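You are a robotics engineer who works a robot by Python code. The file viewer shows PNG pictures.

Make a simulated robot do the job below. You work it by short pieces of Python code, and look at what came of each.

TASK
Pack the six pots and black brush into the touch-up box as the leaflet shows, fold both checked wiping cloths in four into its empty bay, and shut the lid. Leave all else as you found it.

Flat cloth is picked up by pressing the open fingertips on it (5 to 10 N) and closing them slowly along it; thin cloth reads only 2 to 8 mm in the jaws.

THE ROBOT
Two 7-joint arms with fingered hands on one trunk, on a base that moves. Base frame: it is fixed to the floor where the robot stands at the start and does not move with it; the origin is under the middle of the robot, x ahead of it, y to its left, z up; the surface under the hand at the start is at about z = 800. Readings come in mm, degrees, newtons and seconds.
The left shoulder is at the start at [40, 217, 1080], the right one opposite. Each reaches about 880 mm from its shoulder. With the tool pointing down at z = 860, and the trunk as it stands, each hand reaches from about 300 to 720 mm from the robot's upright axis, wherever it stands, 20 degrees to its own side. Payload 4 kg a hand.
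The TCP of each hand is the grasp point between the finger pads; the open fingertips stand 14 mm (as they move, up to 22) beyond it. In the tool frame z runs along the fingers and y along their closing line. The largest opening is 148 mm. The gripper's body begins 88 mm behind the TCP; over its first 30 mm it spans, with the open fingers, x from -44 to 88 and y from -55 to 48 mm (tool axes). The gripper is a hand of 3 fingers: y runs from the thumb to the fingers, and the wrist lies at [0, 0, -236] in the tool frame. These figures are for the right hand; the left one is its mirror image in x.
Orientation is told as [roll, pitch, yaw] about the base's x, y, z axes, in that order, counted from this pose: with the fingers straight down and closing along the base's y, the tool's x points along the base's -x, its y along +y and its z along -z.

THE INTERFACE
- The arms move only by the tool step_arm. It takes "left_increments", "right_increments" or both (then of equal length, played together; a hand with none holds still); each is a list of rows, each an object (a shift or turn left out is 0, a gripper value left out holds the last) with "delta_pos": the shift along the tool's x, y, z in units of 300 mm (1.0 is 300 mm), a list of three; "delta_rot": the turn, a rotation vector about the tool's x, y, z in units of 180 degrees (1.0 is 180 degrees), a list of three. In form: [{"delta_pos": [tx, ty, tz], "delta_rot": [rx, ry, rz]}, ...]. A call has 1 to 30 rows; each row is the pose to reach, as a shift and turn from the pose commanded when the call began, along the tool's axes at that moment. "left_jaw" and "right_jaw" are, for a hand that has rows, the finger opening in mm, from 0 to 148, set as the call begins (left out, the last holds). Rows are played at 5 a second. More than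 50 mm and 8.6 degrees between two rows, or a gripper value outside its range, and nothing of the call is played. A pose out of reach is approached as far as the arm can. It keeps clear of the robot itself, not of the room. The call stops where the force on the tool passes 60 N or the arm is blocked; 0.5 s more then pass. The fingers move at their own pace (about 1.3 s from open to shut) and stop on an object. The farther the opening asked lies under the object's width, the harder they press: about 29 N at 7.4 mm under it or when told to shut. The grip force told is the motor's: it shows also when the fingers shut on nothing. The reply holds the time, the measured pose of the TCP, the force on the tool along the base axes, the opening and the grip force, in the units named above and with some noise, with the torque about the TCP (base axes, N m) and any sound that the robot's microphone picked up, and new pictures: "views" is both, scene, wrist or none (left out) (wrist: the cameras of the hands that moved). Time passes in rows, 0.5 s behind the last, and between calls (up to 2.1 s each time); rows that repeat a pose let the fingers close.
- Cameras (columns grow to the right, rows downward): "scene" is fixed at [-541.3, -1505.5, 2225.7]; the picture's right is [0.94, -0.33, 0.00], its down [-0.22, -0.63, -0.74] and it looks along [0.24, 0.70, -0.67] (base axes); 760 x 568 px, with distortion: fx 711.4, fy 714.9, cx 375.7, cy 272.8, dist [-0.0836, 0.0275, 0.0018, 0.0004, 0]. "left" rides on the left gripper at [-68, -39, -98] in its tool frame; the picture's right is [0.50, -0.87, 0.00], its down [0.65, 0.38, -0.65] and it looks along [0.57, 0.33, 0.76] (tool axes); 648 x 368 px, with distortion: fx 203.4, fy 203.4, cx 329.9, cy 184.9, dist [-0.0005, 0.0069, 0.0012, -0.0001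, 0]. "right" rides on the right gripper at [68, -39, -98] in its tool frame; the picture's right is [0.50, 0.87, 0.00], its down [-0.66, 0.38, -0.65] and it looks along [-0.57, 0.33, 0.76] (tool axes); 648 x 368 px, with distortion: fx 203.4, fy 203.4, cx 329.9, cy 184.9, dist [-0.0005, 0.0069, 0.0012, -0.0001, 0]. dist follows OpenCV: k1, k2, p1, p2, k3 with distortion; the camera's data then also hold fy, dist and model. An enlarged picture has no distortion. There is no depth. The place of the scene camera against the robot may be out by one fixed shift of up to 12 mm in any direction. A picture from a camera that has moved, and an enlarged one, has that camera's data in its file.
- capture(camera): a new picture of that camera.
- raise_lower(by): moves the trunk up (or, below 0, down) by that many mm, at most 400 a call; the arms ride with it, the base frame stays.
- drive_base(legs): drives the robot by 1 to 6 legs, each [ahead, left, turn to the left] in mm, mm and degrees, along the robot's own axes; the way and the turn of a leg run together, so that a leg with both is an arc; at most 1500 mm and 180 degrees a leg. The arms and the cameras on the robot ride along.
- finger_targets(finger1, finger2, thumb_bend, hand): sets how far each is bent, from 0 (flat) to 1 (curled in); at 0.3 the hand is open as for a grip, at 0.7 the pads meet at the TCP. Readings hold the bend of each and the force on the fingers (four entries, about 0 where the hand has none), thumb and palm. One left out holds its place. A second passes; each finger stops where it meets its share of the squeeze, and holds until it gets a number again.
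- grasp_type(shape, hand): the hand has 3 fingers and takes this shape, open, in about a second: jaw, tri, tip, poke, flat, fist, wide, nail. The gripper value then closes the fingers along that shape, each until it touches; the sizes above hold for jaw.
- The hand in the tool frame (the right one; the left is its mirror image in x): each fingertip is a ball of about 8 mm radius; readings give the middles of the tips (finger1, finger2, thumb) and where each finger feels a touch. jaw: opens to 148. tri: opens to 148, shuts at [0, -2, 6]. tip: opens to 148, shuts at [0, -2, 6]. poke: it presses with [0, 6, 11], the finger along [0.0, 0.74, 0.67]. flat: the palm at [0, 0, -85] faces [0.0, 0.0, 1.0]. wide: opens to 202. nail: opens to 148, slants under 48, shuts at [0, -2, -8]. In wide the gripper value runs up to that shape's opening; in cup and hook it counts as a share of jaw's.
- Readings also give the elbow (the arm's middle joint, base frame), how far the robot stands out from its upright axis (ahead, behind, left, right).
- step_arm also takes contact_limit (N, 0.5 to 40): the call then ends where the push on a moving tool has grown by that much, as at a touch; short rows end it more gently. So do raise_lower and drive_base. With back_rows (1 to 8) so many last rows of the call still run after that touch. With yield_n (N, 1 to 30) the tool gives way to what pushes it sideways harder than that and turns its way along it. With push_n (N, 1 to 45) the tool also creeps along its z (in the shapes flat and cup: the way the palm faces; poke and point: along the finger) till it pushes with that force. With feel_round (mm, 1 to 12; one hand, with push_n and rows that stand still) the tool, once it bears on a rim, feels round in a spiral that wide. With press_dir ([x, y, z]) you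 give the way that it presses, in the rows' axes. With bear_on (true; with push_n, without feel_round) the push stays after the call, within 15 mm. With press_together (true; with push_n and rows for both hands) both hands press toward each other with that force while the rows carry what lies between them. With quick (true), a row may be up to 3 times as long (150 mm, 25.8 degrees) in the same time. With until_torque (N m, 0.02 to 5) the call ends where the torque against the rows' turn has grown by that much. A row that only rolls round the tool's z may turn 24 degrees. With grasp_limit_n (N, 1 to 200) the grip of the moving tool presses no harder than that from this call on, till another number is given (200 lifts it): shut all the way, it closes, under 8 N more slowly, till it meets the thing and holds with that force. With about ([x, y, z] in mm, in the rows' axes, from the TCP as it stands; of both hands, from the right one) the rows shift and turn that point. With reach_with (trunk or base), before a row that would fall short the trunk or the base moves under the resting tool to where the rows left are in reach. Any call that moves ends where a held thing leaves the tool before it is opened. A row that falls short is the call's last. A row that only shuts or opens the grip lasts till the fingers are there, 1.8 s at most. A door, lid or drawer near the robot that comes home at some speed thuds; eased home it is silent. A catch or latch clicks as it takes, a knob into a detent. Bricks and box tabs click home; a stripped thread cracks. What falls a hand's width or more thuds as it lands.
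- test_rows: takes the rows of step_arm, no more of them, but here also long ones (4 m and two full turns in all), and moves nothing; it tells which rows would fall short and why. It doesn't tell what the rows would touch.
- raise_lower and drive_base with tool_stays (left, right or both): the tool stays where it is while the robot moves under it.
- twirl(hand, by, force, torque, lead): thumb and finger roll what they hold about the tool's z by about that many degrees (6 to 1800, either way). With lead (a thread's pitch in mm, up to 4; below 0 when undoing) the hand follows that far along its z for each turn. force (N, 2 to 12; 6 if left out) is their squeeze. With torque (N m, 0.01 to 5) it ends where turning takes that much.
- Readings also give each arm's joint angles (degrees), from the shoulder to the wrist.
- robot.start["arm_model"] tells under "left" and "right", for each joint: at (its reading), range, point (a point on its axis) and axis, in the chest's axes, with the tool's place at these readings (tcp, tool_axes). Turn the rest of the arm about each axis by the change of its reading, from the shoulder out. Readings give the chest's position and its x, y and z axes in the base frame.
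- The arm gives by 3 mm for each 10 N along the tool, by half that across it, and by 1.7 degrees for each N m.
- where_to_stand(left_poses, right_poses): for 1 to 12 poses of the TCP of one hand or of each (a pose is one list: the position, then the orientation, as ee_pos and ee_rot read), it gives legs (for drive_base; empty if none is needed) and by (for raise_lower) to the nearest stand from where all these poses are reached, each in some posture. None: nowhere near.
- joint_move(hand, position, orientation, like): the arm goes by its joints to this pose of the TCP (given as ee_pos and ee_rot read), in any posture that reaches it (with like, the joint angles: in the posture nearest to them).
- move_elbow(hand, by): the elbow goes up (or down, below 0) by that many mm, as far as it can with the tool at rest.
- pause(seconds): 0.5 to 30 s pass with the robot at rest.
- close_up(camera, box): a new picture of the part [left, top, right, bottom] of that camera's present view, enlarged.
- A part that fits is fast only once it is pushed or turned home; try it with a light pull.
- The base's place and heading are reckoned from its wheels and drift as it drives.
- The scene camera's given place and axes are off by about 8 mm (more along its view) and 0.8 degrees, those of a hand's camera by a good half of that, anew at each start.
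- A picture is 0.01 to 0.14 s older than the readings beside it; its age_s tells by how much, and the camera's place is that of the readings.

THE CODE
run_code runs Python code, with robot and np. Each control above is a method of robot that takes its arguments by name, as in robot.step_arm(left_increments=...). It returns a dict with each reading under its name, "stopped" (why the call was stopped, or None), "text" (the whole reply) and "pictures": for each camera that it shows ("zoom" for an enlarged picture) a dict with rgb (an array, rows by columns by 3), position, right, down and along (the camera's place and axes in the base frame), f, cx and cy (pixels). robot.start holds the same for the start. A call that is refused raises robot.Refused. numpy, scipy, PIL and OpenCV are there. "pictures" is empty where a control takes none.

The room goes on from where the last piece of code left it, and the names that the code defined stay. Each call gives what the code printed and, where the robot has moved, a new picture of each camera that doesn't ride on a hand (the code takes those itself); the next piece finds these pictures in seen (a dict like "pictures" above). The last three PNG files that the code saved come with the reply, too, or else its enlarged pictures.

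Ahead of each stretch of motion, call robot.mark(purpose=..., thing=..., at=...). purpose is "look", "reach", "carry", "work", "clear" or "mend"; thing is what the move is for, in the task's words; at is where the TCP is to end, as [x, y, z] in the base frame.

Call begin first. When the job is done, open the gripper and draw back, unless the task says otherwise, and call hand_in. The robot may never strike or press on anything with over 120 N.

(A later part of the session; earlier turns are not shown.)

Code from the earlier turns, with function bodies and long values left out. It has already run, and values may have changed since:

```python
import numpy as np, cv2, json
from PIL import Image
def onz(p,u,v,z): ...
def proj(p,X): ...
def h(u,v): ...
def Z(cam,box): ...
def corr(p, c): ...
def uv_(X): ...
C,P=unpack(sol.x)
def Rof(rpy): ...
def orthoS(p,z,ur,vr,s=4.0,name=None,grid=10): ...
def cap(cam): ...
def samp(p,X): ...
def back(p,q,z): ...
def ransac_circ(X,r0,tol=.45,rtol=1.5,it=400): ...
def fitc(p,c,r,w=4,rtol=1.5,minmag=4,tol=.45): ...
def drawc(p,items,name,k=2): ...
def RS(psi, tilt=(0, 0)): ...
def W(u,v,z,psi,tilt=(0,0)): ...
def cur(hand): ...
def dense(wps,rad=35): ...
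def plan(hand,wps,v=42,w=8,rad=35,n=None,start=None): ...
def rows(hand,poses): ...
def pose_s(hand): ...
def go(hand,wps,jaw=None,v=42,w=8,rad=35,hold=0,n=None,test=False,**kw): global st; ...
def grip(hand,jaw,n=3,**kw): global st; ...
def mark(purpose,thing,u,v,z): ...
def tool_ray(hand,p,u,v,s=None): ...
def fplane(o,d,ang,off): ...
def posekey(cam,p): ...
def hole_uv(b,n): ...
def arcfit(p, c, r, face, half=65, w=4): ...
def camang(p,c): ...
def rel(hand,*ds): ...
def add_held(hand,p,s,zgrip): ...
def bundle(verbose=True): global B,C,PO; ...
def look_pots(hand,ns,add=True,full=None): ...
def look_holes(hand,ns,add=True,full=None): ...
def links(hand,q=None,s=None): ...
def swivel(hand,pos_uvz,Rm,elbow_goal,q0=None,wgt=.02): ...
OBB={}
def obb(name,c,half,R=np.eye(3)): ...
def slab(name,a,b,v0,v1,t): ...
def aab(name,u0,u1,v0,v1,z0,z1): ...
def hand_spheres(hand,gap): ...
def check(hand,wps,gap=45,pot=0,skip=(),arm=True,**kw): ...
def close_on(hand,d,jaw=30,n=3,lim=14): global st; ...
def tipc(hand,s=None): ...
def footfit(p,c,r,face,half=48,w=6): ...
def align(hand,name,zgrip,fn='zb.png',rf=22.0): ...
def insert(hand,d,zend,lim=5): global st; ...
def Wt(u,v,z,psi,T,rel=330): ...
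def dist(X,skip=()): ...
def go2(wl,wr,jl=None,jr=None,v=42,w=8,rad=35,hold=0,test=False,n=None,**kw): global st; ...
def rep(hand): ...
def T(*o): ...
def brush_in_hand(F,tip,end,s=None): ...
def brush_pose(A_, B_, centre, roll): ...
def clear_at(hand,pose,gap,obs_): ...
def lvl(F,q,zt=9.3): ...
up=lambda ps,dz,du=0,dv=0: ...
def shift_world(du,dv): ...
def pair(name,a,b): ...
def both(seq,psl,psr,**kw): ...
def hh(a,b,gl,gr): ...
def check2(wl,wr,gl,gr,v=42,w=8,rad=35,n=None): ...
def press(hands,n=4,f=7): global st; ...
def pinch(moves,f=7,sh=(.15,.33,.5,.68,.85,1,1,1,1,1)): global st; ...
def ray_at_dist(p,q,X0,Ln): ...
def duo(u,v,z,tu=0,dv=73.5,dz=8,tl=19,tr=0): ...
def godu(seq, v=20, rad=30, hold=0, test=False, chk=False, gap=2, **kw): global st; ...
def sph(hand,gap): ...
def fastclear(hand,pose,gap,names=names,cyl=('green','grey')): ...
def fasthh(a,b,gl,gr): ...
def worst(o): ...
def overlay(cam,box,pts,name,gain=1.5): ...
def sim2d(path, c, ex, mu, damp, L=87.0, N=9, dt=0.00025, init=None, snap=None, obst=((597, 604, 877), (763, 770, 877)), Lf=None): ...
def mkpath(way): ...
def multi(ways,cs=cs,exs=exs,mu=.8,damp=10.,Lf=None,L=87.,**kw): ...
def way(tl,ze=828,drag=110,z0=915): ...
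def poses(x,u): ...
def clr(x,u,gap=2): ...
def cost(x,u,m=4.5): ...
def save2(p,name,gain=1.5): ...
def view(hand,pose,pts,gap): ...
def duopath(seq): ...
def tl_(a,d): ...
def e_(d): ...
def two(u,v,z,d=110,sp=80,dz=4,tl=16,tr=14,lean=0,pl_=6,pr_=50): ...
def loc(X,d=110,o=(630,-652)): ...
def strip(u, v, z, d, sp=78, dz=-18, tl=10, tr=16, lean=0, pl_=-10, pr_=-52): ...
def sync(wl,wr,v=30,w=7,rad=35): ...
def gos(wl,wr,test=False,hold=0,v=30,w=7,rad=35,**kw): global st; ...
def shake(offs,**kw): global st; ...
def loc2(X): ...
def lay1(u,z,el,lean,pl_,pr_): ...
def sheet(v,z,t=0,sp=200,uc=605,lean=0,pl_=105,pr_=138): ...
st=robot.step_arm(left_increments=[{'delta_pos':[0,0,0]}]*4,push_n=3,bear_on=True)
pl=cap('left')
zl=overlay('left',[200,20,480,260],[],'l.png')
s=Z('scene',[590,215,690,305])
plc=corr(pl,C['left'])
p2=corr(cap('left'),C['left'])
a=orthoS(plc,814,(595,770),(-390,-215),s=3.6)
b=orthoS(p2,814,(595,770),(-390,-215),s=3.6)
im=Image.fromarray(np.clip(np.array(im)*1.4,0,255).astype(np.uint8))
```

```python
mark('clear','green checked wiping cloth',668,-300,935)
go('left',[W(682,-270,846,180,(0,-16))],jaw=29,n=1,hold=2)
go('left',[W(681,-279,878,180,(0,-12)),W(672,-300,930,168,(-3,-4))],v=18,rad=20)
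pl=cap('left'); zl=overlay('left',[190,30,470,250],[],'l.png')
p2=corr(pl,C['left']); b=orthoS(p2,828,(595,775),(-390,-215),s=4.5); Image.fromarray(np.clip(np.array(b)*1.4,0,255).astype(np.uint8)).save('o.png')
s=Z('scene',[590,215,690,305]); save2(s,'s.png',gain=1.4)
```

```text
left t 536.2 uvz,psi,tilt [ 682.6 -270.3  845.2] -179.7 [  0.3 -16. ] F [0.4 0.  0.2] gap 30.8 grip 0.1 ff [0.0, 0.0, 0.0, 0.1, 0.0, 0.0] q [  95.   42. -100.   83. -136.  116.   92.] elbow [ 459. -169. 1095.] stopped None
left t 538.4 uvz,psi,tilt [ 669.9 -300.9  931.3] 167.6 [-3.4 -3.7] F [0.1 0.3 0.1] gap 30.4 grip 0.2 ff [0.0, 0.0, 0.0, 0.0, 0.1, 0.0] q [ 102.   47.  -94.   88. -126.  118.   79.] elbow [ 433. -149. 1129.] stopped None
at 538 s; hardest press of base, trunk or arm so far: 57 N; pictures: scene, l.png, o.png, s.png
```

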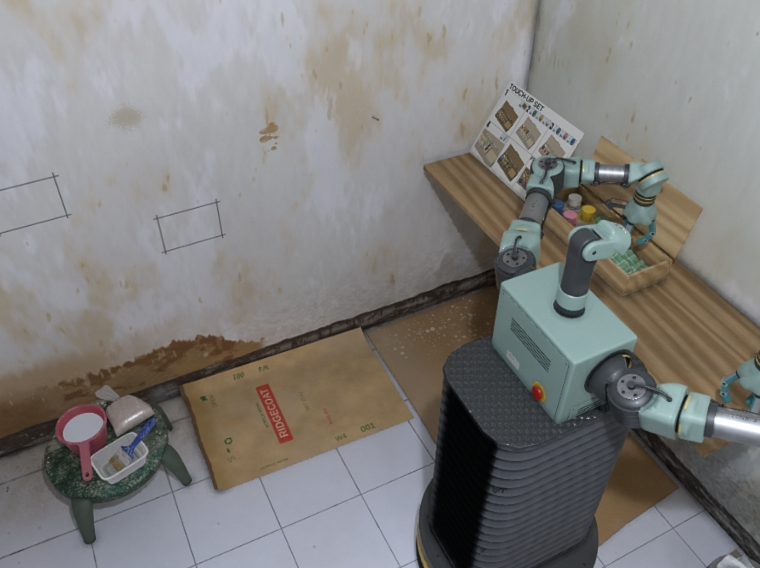

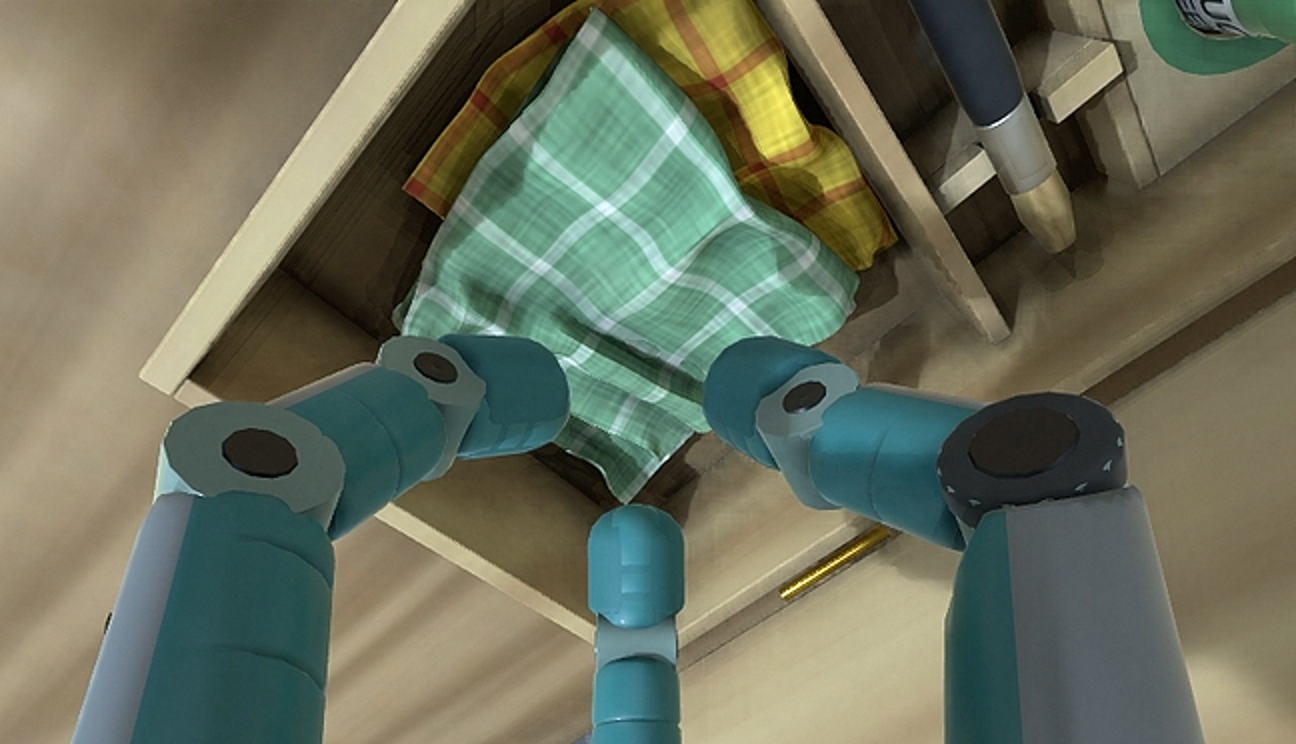

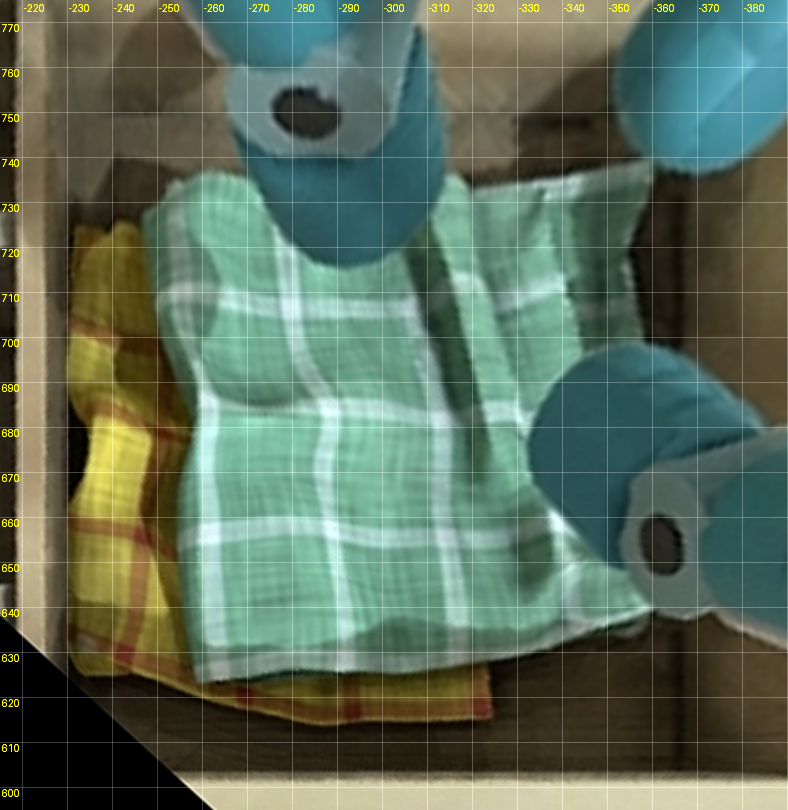

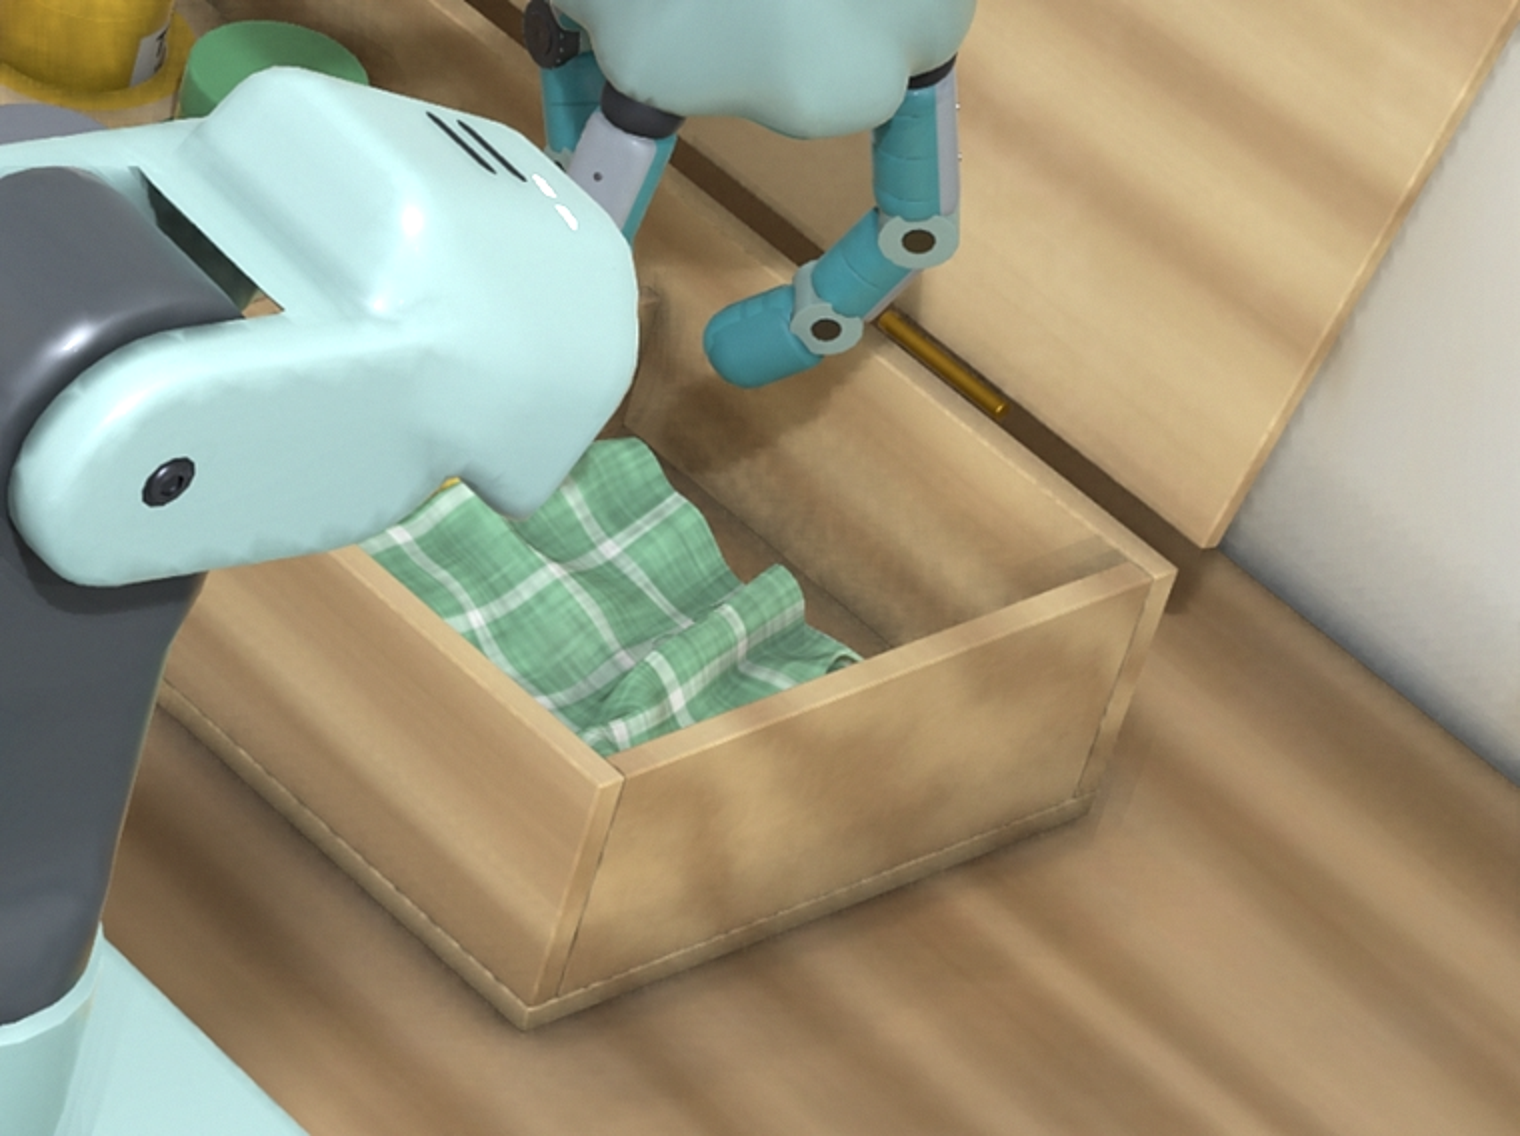

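```python
print(C.keys())
sc=corr(s,C['scene']) if 'scene' in C else s
print('x1',T((zl,(605,203)),(sc,(472,612))),'x2',T((zl,(670,272)),(sc,(545,573))),'x3',T((zl,(733,300)),(sc,(608,550))))
print('ridge',T((zl,(580,348)),(sc,(655,665))),T((zl,(648,392)),(sc,(733,618))))
print('hinge pin ends',T((zl,(783,596)),(sc,(1003,411))),T((zl,(888,535)),(sc,(884,317))))
print('box corner',T((zl,(140,377)),(sc,(612,788))))
z2=overlay('left',[300,130,400,200],[],'l.png',gain=1.6)
print(OBB['lid'])
```

```text
dict_keys(['scene', 'left', 'right'])
x1 (array([ 653.8, -285.8,  829.9]), [2.6, 2.6]) x2 (array([ 678.6, -284.5,  832.7]), [4.0, 4.0]) x3 (array([ 703.4, -278.3,  825.8]), [2.2, 2.2])
ridge (array([ 678.2, -321.6,  831.9]), [2.5, 2.5]) (array([ 705. , -317.2,  833.3]), [1.9, 1.9])
hinge pin ends (array([ 769.4, -322.6,  880. ]), [2.8, 2.8]) (array([ 768.2, -283.4,  882. ]), [3.5, 3.5])
box corner (array([ 594.7, -385.2,  875.6]), [1.7, 1.7])
(array([ 802. , -164.5,  963.5]), array([ 89.9, 222. ,   4. ]), array([[ 0.27,  0.  , -0.96],
       [ 0.  ,  1.  ,  0.  ],
       [ 0.96,  0.  ,  0.27]]))
at 538 s; hardest press of base, trunk or arm so far: 57 N; pictures: l.png
```

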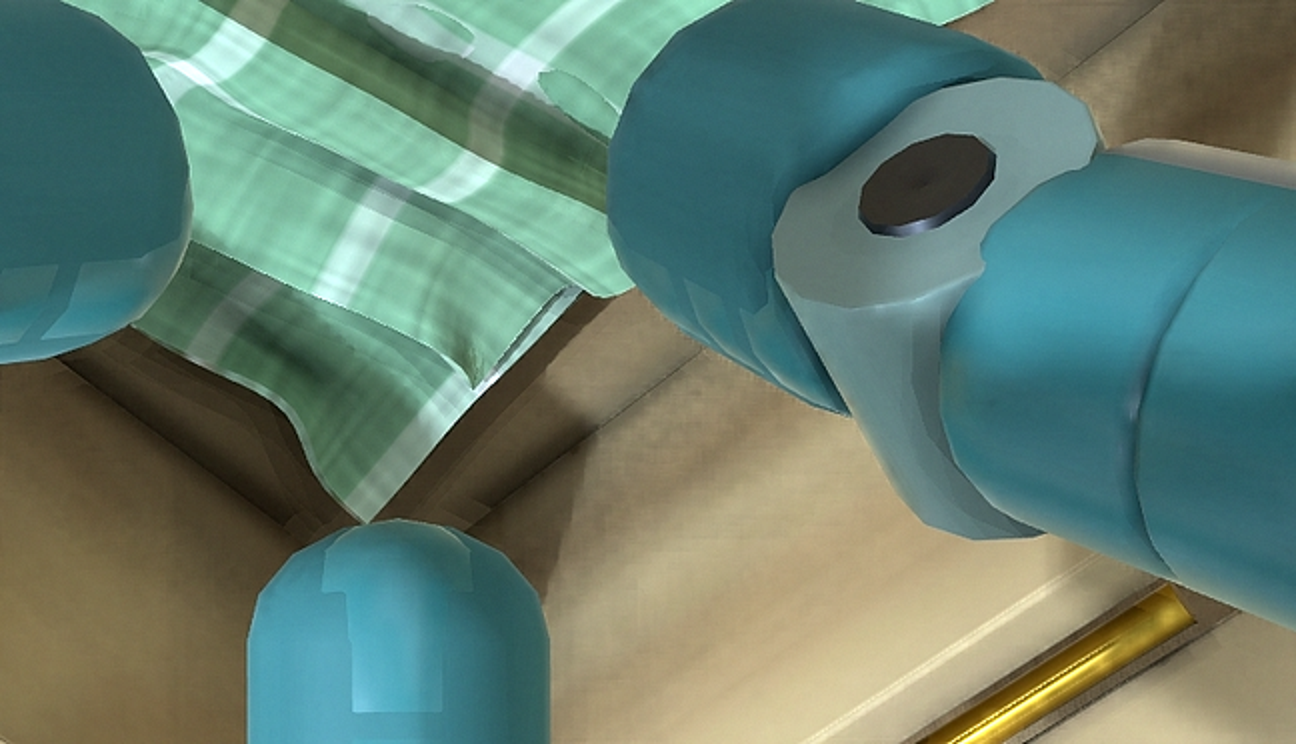

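```python
pA=corr(cap('left'),C['left']); zA=overlay('left',[380,130,648,300],[],'l.png',gain=1.3)
H=np.array([772.,880.]); 
def arc(a,r,lean,v=-163,psi=90): return W(H[0]-r*np.cos(np.radians(a)),v,H[1]+r*np.sin(np.radians(a)),psi,(-lean,0))
app=[W(670,-270,1000,140,(-15,0)),W(730,-170,1075,92,(-38,0))]
ar=[arc(106,186,35),arc(90,186,36),arc(70,186,40),arc(50,186,46),arc(30,186,53),arc(15,186,58),arc(0,186,62)]
print(robot.test_rows(left_increments=rows('left',app+ar+[W(540,-163,880,90,(-62,0))]))['text'])
check('left',app,gap=34,v=35,rad=50)
```

```text
every row is in reach
left fingertips at the last pose, as now bent (base frame): [[554.0, -73.0, 866.0], [560.0, -110.0, 867.0], [573.0, -89.0, 897.0]]
13 rows; []
 q min [ 110.   49. -103.   88. -120.   86.    2.    0.] 
 q max [ 124.   64. -103.   95. -116.  110.   81.    0.] 
 q end [ 124.   64. -103.   88. -117.   86.    2.    0.] elbow [ 334.  -86. 1171.]
at 538 s; hardest press of base, trunk or arm so far: 57 N; pictures: scene, l.png
```

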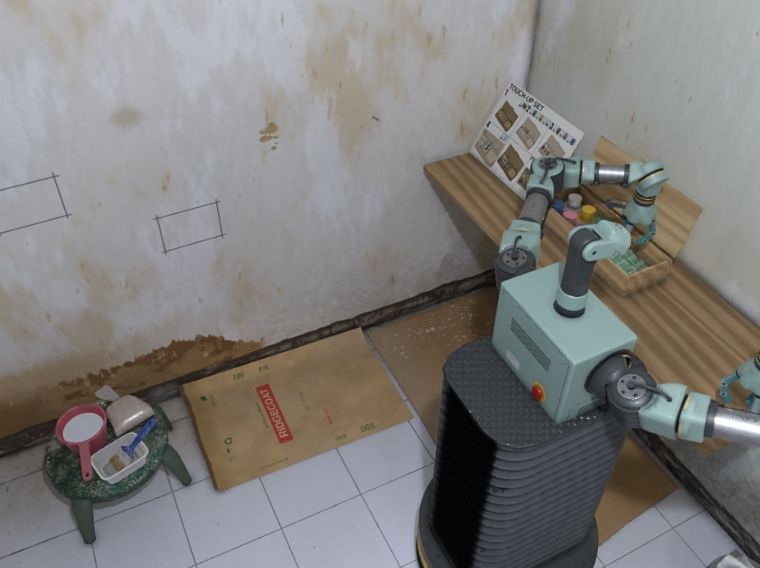

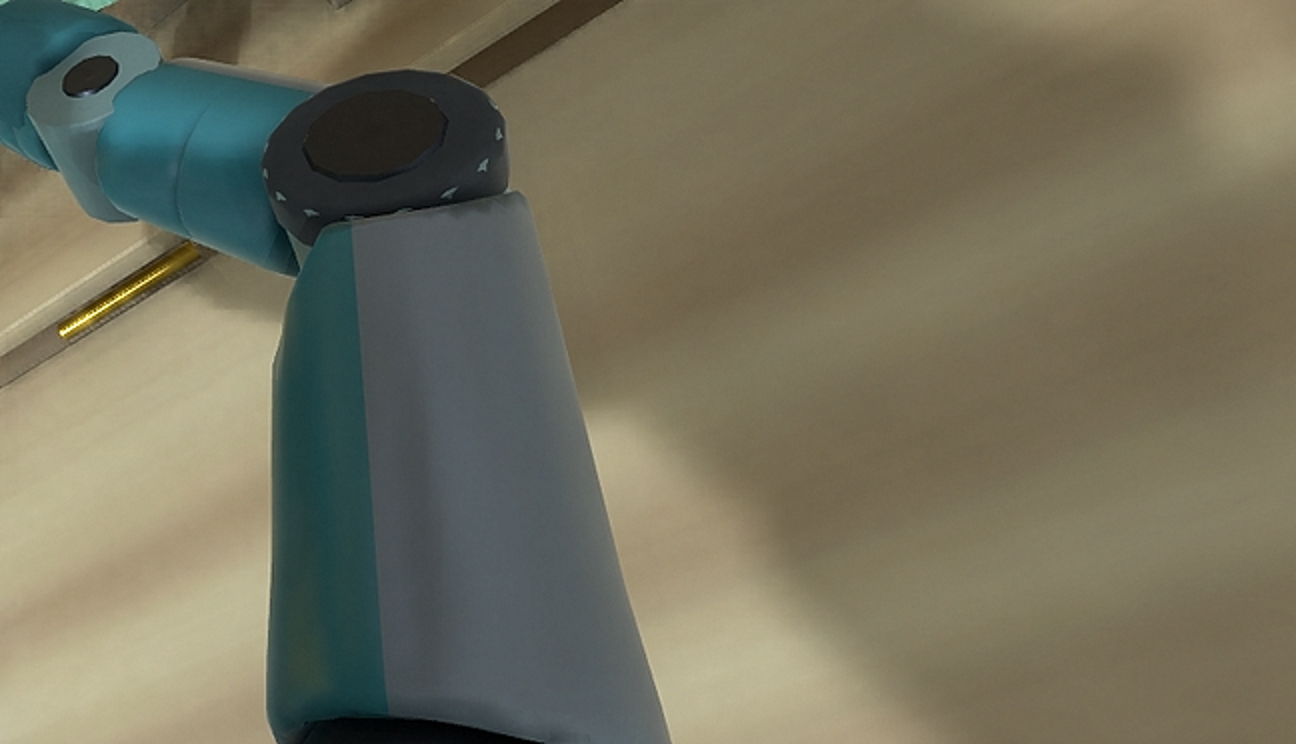

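```python
mark('reach','lid of the touch-up box',730,-170,1075)
go('left',app,jaw=36,v=35,rad=50)
pB=corr(cap('left'),C['left']); save2(pB,'l.png',gain=1.3)
s=Z('scene',[530,120,710,300]); save2(s,'s.png',gain=1.3)
lf=Z('scene',[465,75,595,210]); save2(lf,'f.png',gain=1.2)
```

```text
left t 541.4 uvz,psi,tilt [ 730.2 -168.1 1074.4] 92.1 [-35.2  -0.1] F [0.1 0.4 0.1] gap 36.4 grip 0.0 ff [0.0, 0.0, 0.1, 0.0, 0.1, 0.0] q [ 114.   63.  -92.   85. -122.   91.   -1.] elbow [ 346.  -81. 1150.] stopped None
at 541 s; hardest press of base, trunk or arm so far: 57 N; pictures: scene, l.png, s.png, f.png
```

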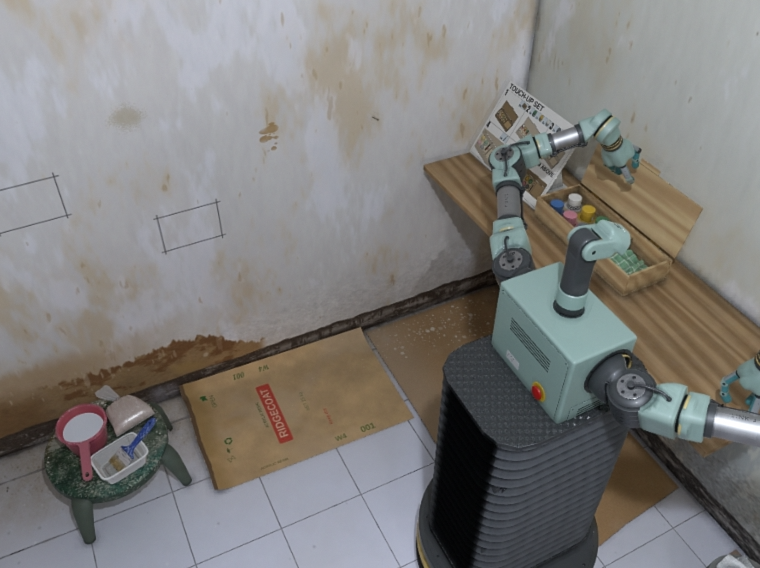

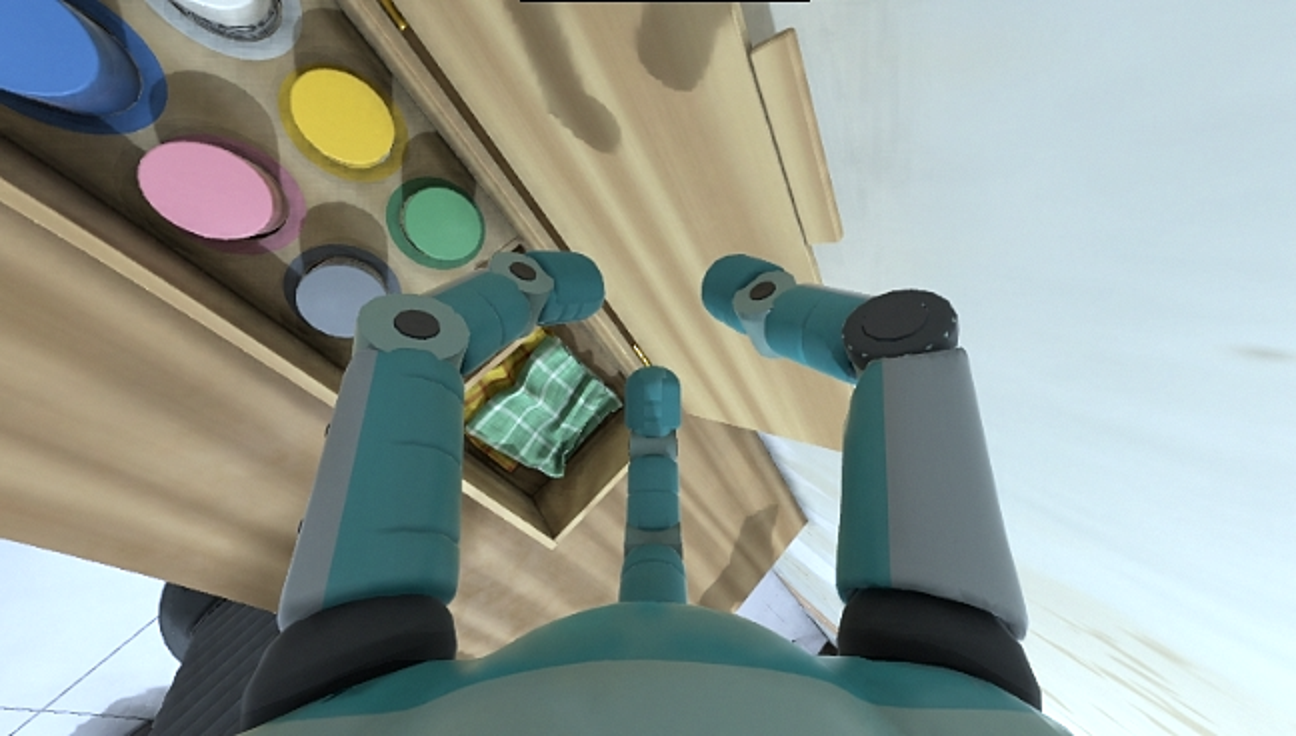

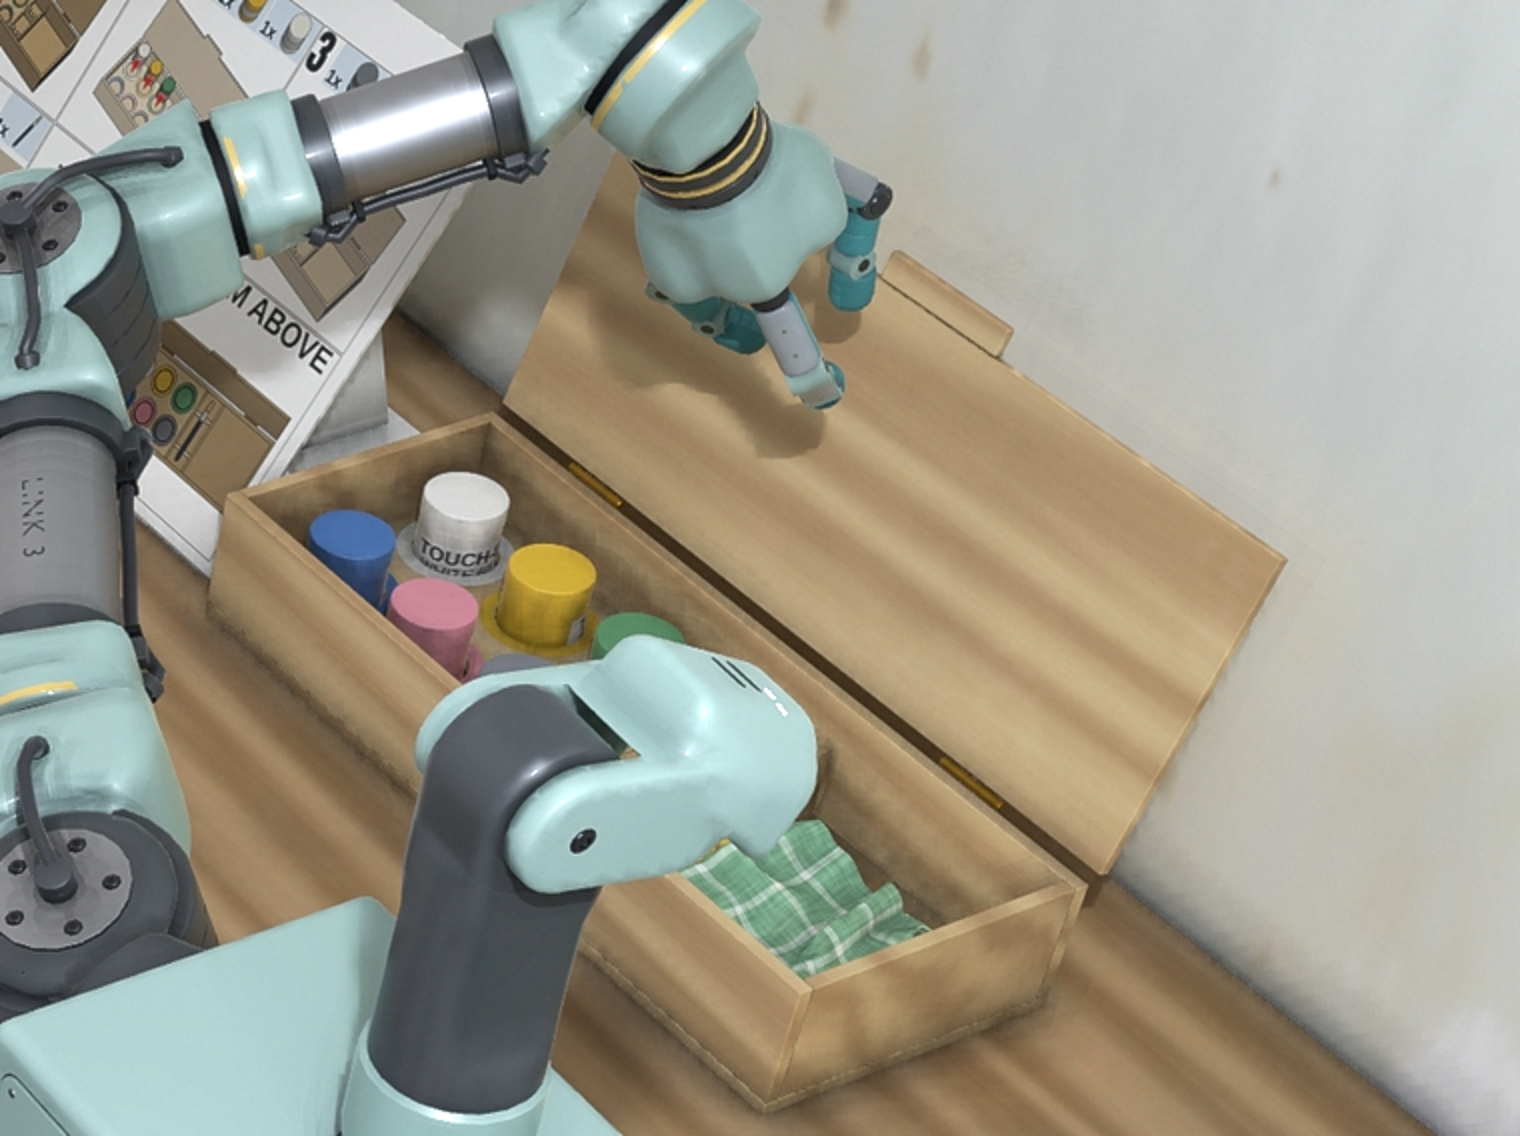

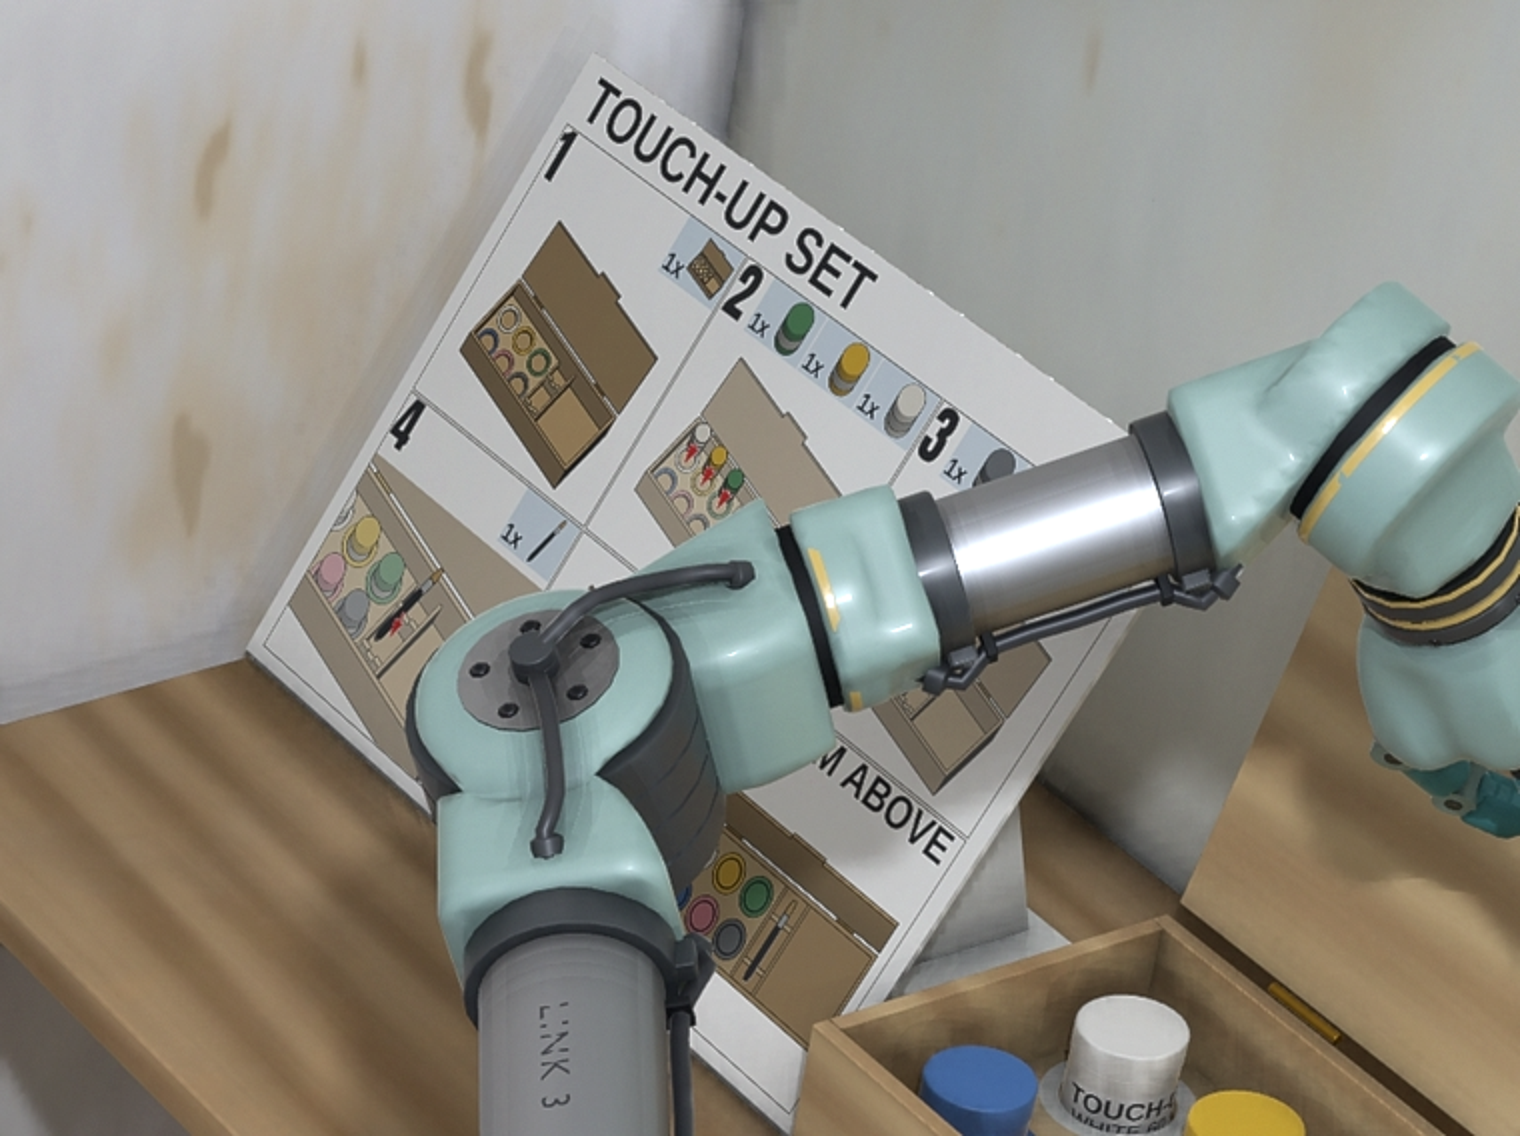

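```python
zb=overlay('left',[220,155,340,250],[],'b.png',gain=1.5)
zt=overlay('left',[330,5,500,135],[],'l.png',gain=1.2)
st_=Z('scene',[625,145,665,175]); save2(st_,'s.png',gain=1.3); sT=corr(st_,C['scene']); sB=corr(s,C['scene'])
```

```text
at 541 s; hardest press of base, trunk or arm so far: 57 N; pictures: b.png, l.png, s.png
```

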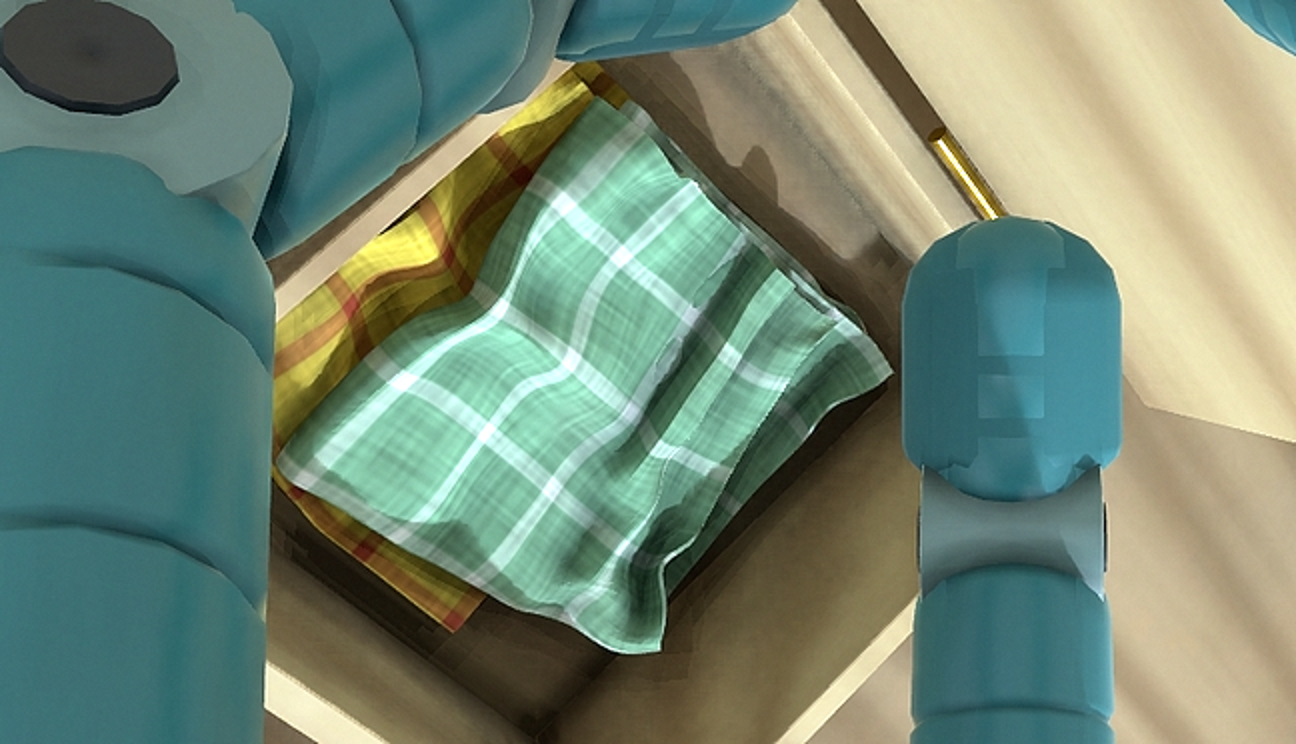

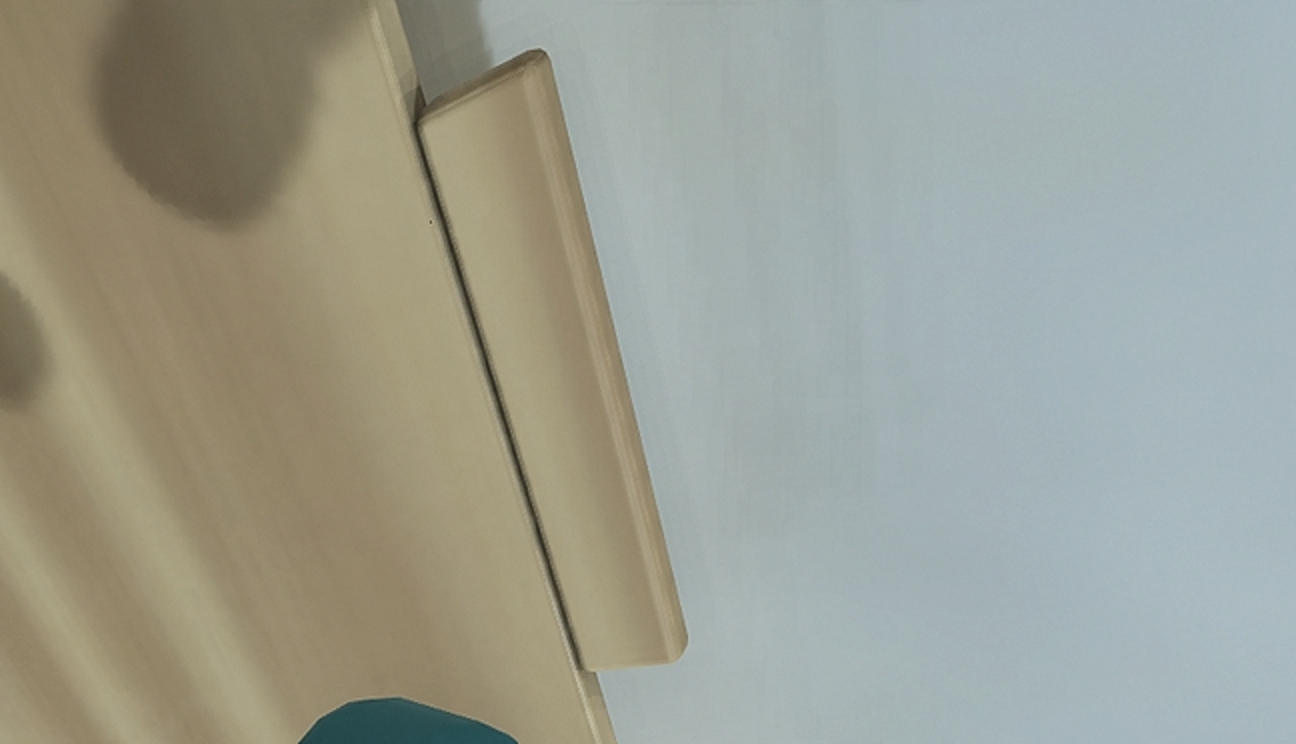

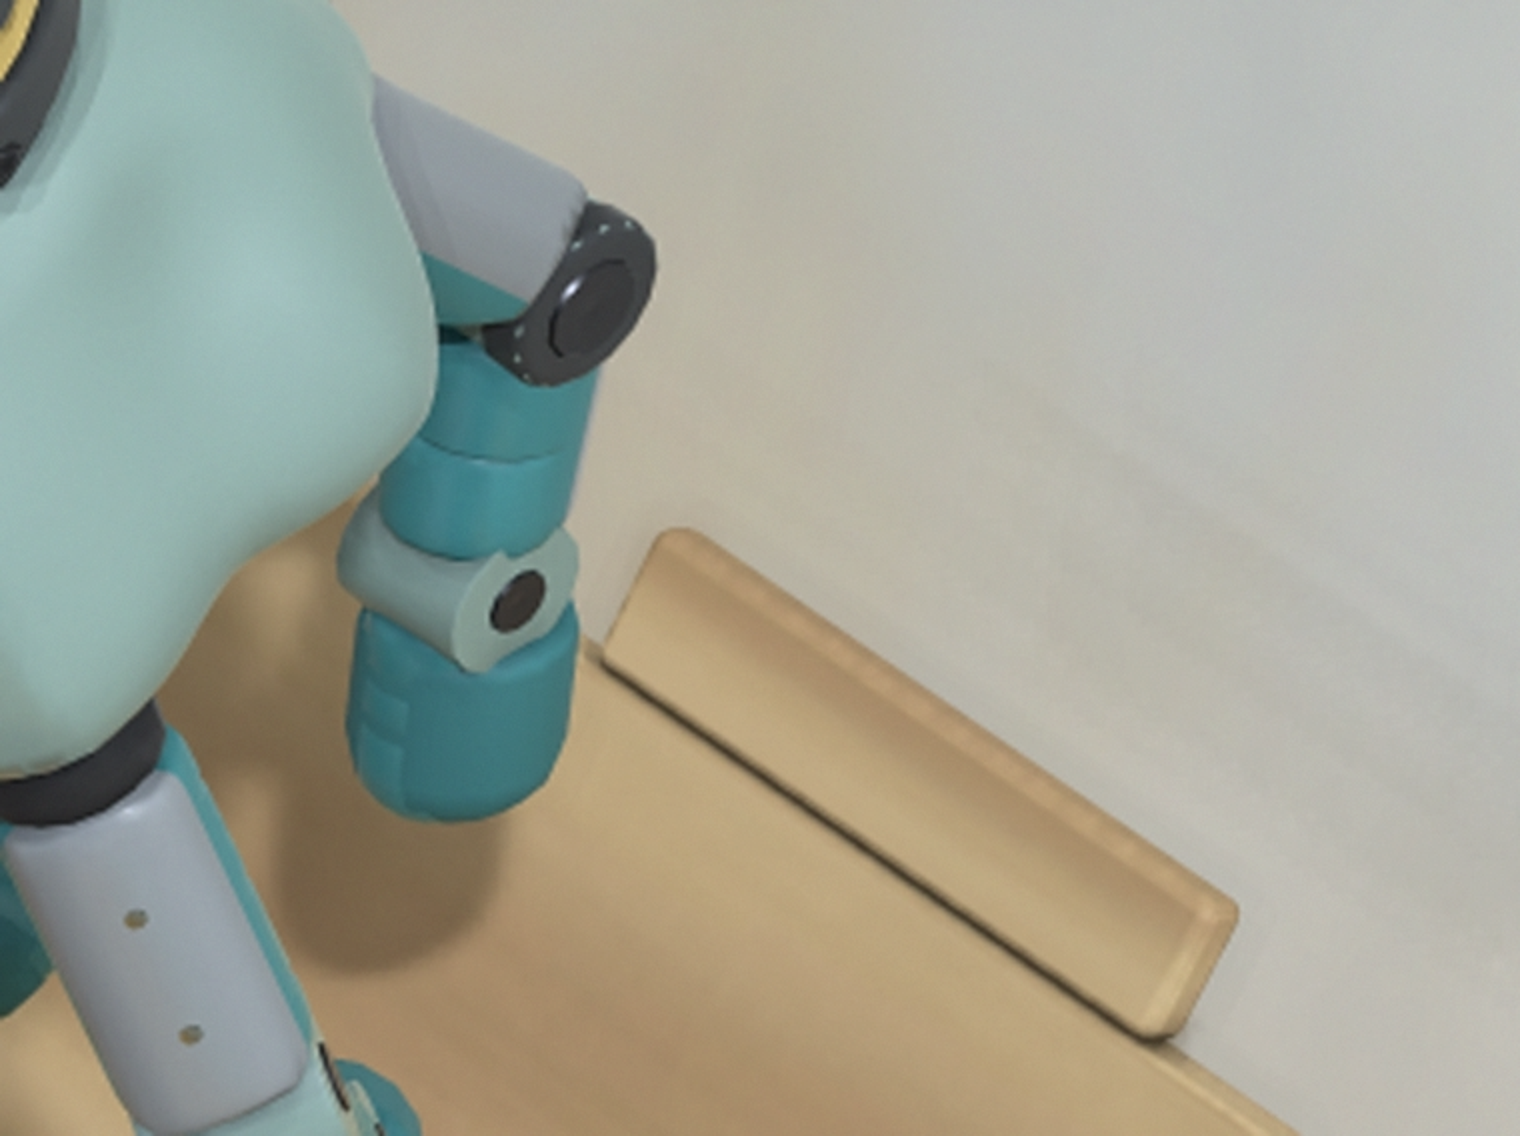

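```python
p,R=cur('left'); tips=[p+R@np.array(t) for t in st['left_fingertips']]; print([uv_(t).round(1) for t in tips])
print('thumb in scene zoom',proj(sT,tips[2][None])[0]*2+.5,' in left',proj(zt,tips[2][None])[0]*2+.5)
print('tab base +v',T((zt,(418,124)),(sT,(603,660))),'base -v',T((zt,(583,670)),(sT,(1150,1040))))
print('tab tip +v',T((zt,(525,65)),(sT,(665,545))),'tip -v',T((zt,(668,660)),(sT,(1205,915))))
print('hinge pin +v end (left only)',T((zl,(888,535)),(zb,(937,134))))
print('lid hinge corner',T((zb,(1143,406)),(sB,(1104,874))))
print('box front right corner (left only)',T((zl,(140,377)),(pB,(553,549))))
print('divider back top (left only)',T((zl,(1010,338)),(pB,(520,247))))
```

```text
[array([ 722.9, -146.1, 1061.7]), array([ 724.6, -190.5, 1062.6]), array([ 753.6, -166.6, 1086.1])]
thumb in scene zoom [500.   709.21]  in left [350.22 812.42]
tab base +v (array([ 819.2, -124.6, 1052.3]), [3.5, 3.5]) base -v (array([ 820.5, -201.5, 1051. ]), [3.1, 3.1])
tab tip +v (array([ 823. , -124.5, 1065.1]), [3.5, 3.5]) tip -v (array([ 823.2, -200.8, 1064.6]), [2.9, 2.9])
hinge pin +v end (left only) (array([ 776.6, -284.4,  878.7]), [0.4, 0.4])
lid hinge corner (array([ 775.9, -383.8,  880.5]), [2.3, 2.3])
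box front right corner (left only) (array([ 595.3, -395.5,  865.5]), [0.1, 0.1])
divider back top (left only) (array([ 774.8, -198.2,  817.3]), [24.4, 24.4])
at 541 s; hardest press of base, trunk or arm so far: 57 N; pictures: none, as the robot has not moved
```

```python
d=np.array([42,-26])
for n_,a_,b_ in [('base +v',(418,124),(603,660)),('base -v',(583,670),(1150,1040)),('tip +v',(525,65),(665,545)),('tip -v',(668,660),(1205,915)),('tip back +v',(548,55),(688,530)),('tip back -v',(688,640),(1238,910))]:
    print(n_,T((zt,a_),(sT,tuple(np.array(b_)+d))))
dB=d*40/180*(1520/1520)
print('lid top right',[uv_(onz(sB,*h(*(np.array((1283,560))+dB)),z)).round(1) for z in (1048,1052)])
print('lid hinge corner',T((zb,(1143,406)),(sB,tuple(np.array((1104,874))+dB))))
print('pin',T((zb,(937,134)),(sB,tuple(np.array((942,761))+dB))),T((zl,(888,535)),(sB,tuple(np.array((942,761))+dB))))
print('front corner',T((pB,(553,549)),(sB,tuple(np.array((805,990))+dB))),T((zl,(140,377)),(sB,tuple(np.array((805,990))+dB))))
# front wall's outer top edge near the tab, from the left camera
for q in [(0,215),(160,305),(330,408)]: print(q,uv_(onz(pB,*h(*q),877)).round(1))
```

```text
base +v (array([ 821.5, -125.2, 1053.1]), [1.1, 1.1])
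base -v (array([ 822.6, -202.2, 1052. ]), [0.8, 0.8])
tip +v (array([ 825.9, -125. , 1065.6]), [1.2, 1.2])
tip -v (array([ 825.5, -201.6, 1065.5]), [0.7, 0.7])
tip back +v (array([ 828. , -125.4, 1067. ]), [1.2, 1.2])
tip back -v (array([ 830.2, -201.7, 1065.1]), [1.1, 1.1])
lid top right [array([ 825.4, -381.7, 1048. ]), array([ 820.1, -385.2, 1052. ])]
lid hinge corner (array([ 777.5, -384.1,  882.3]), [0.1, 0.1])
pin (array([ 774.8, -282.2,  879.5]), [1.6, 1.6]) (array([ 771.5, -283.7,  882.2]), [1.2, 1.2])
front corner (array([ 599.1, -382.8,  878.3]), [0.7, 0.7]) (array([ 596.6, -383.5,  879.6]), [0.4, 0.4])
(0, 215) [594.  -34.4 877. ]
(160, 305) [595.6 -83.3 877. ]
(330, 408) [ 597.1 -167.9  877. ]
at 541 s; hardest press of base, trunk or arm so far: 57 N; pictures: none, as the robot has not moved
```

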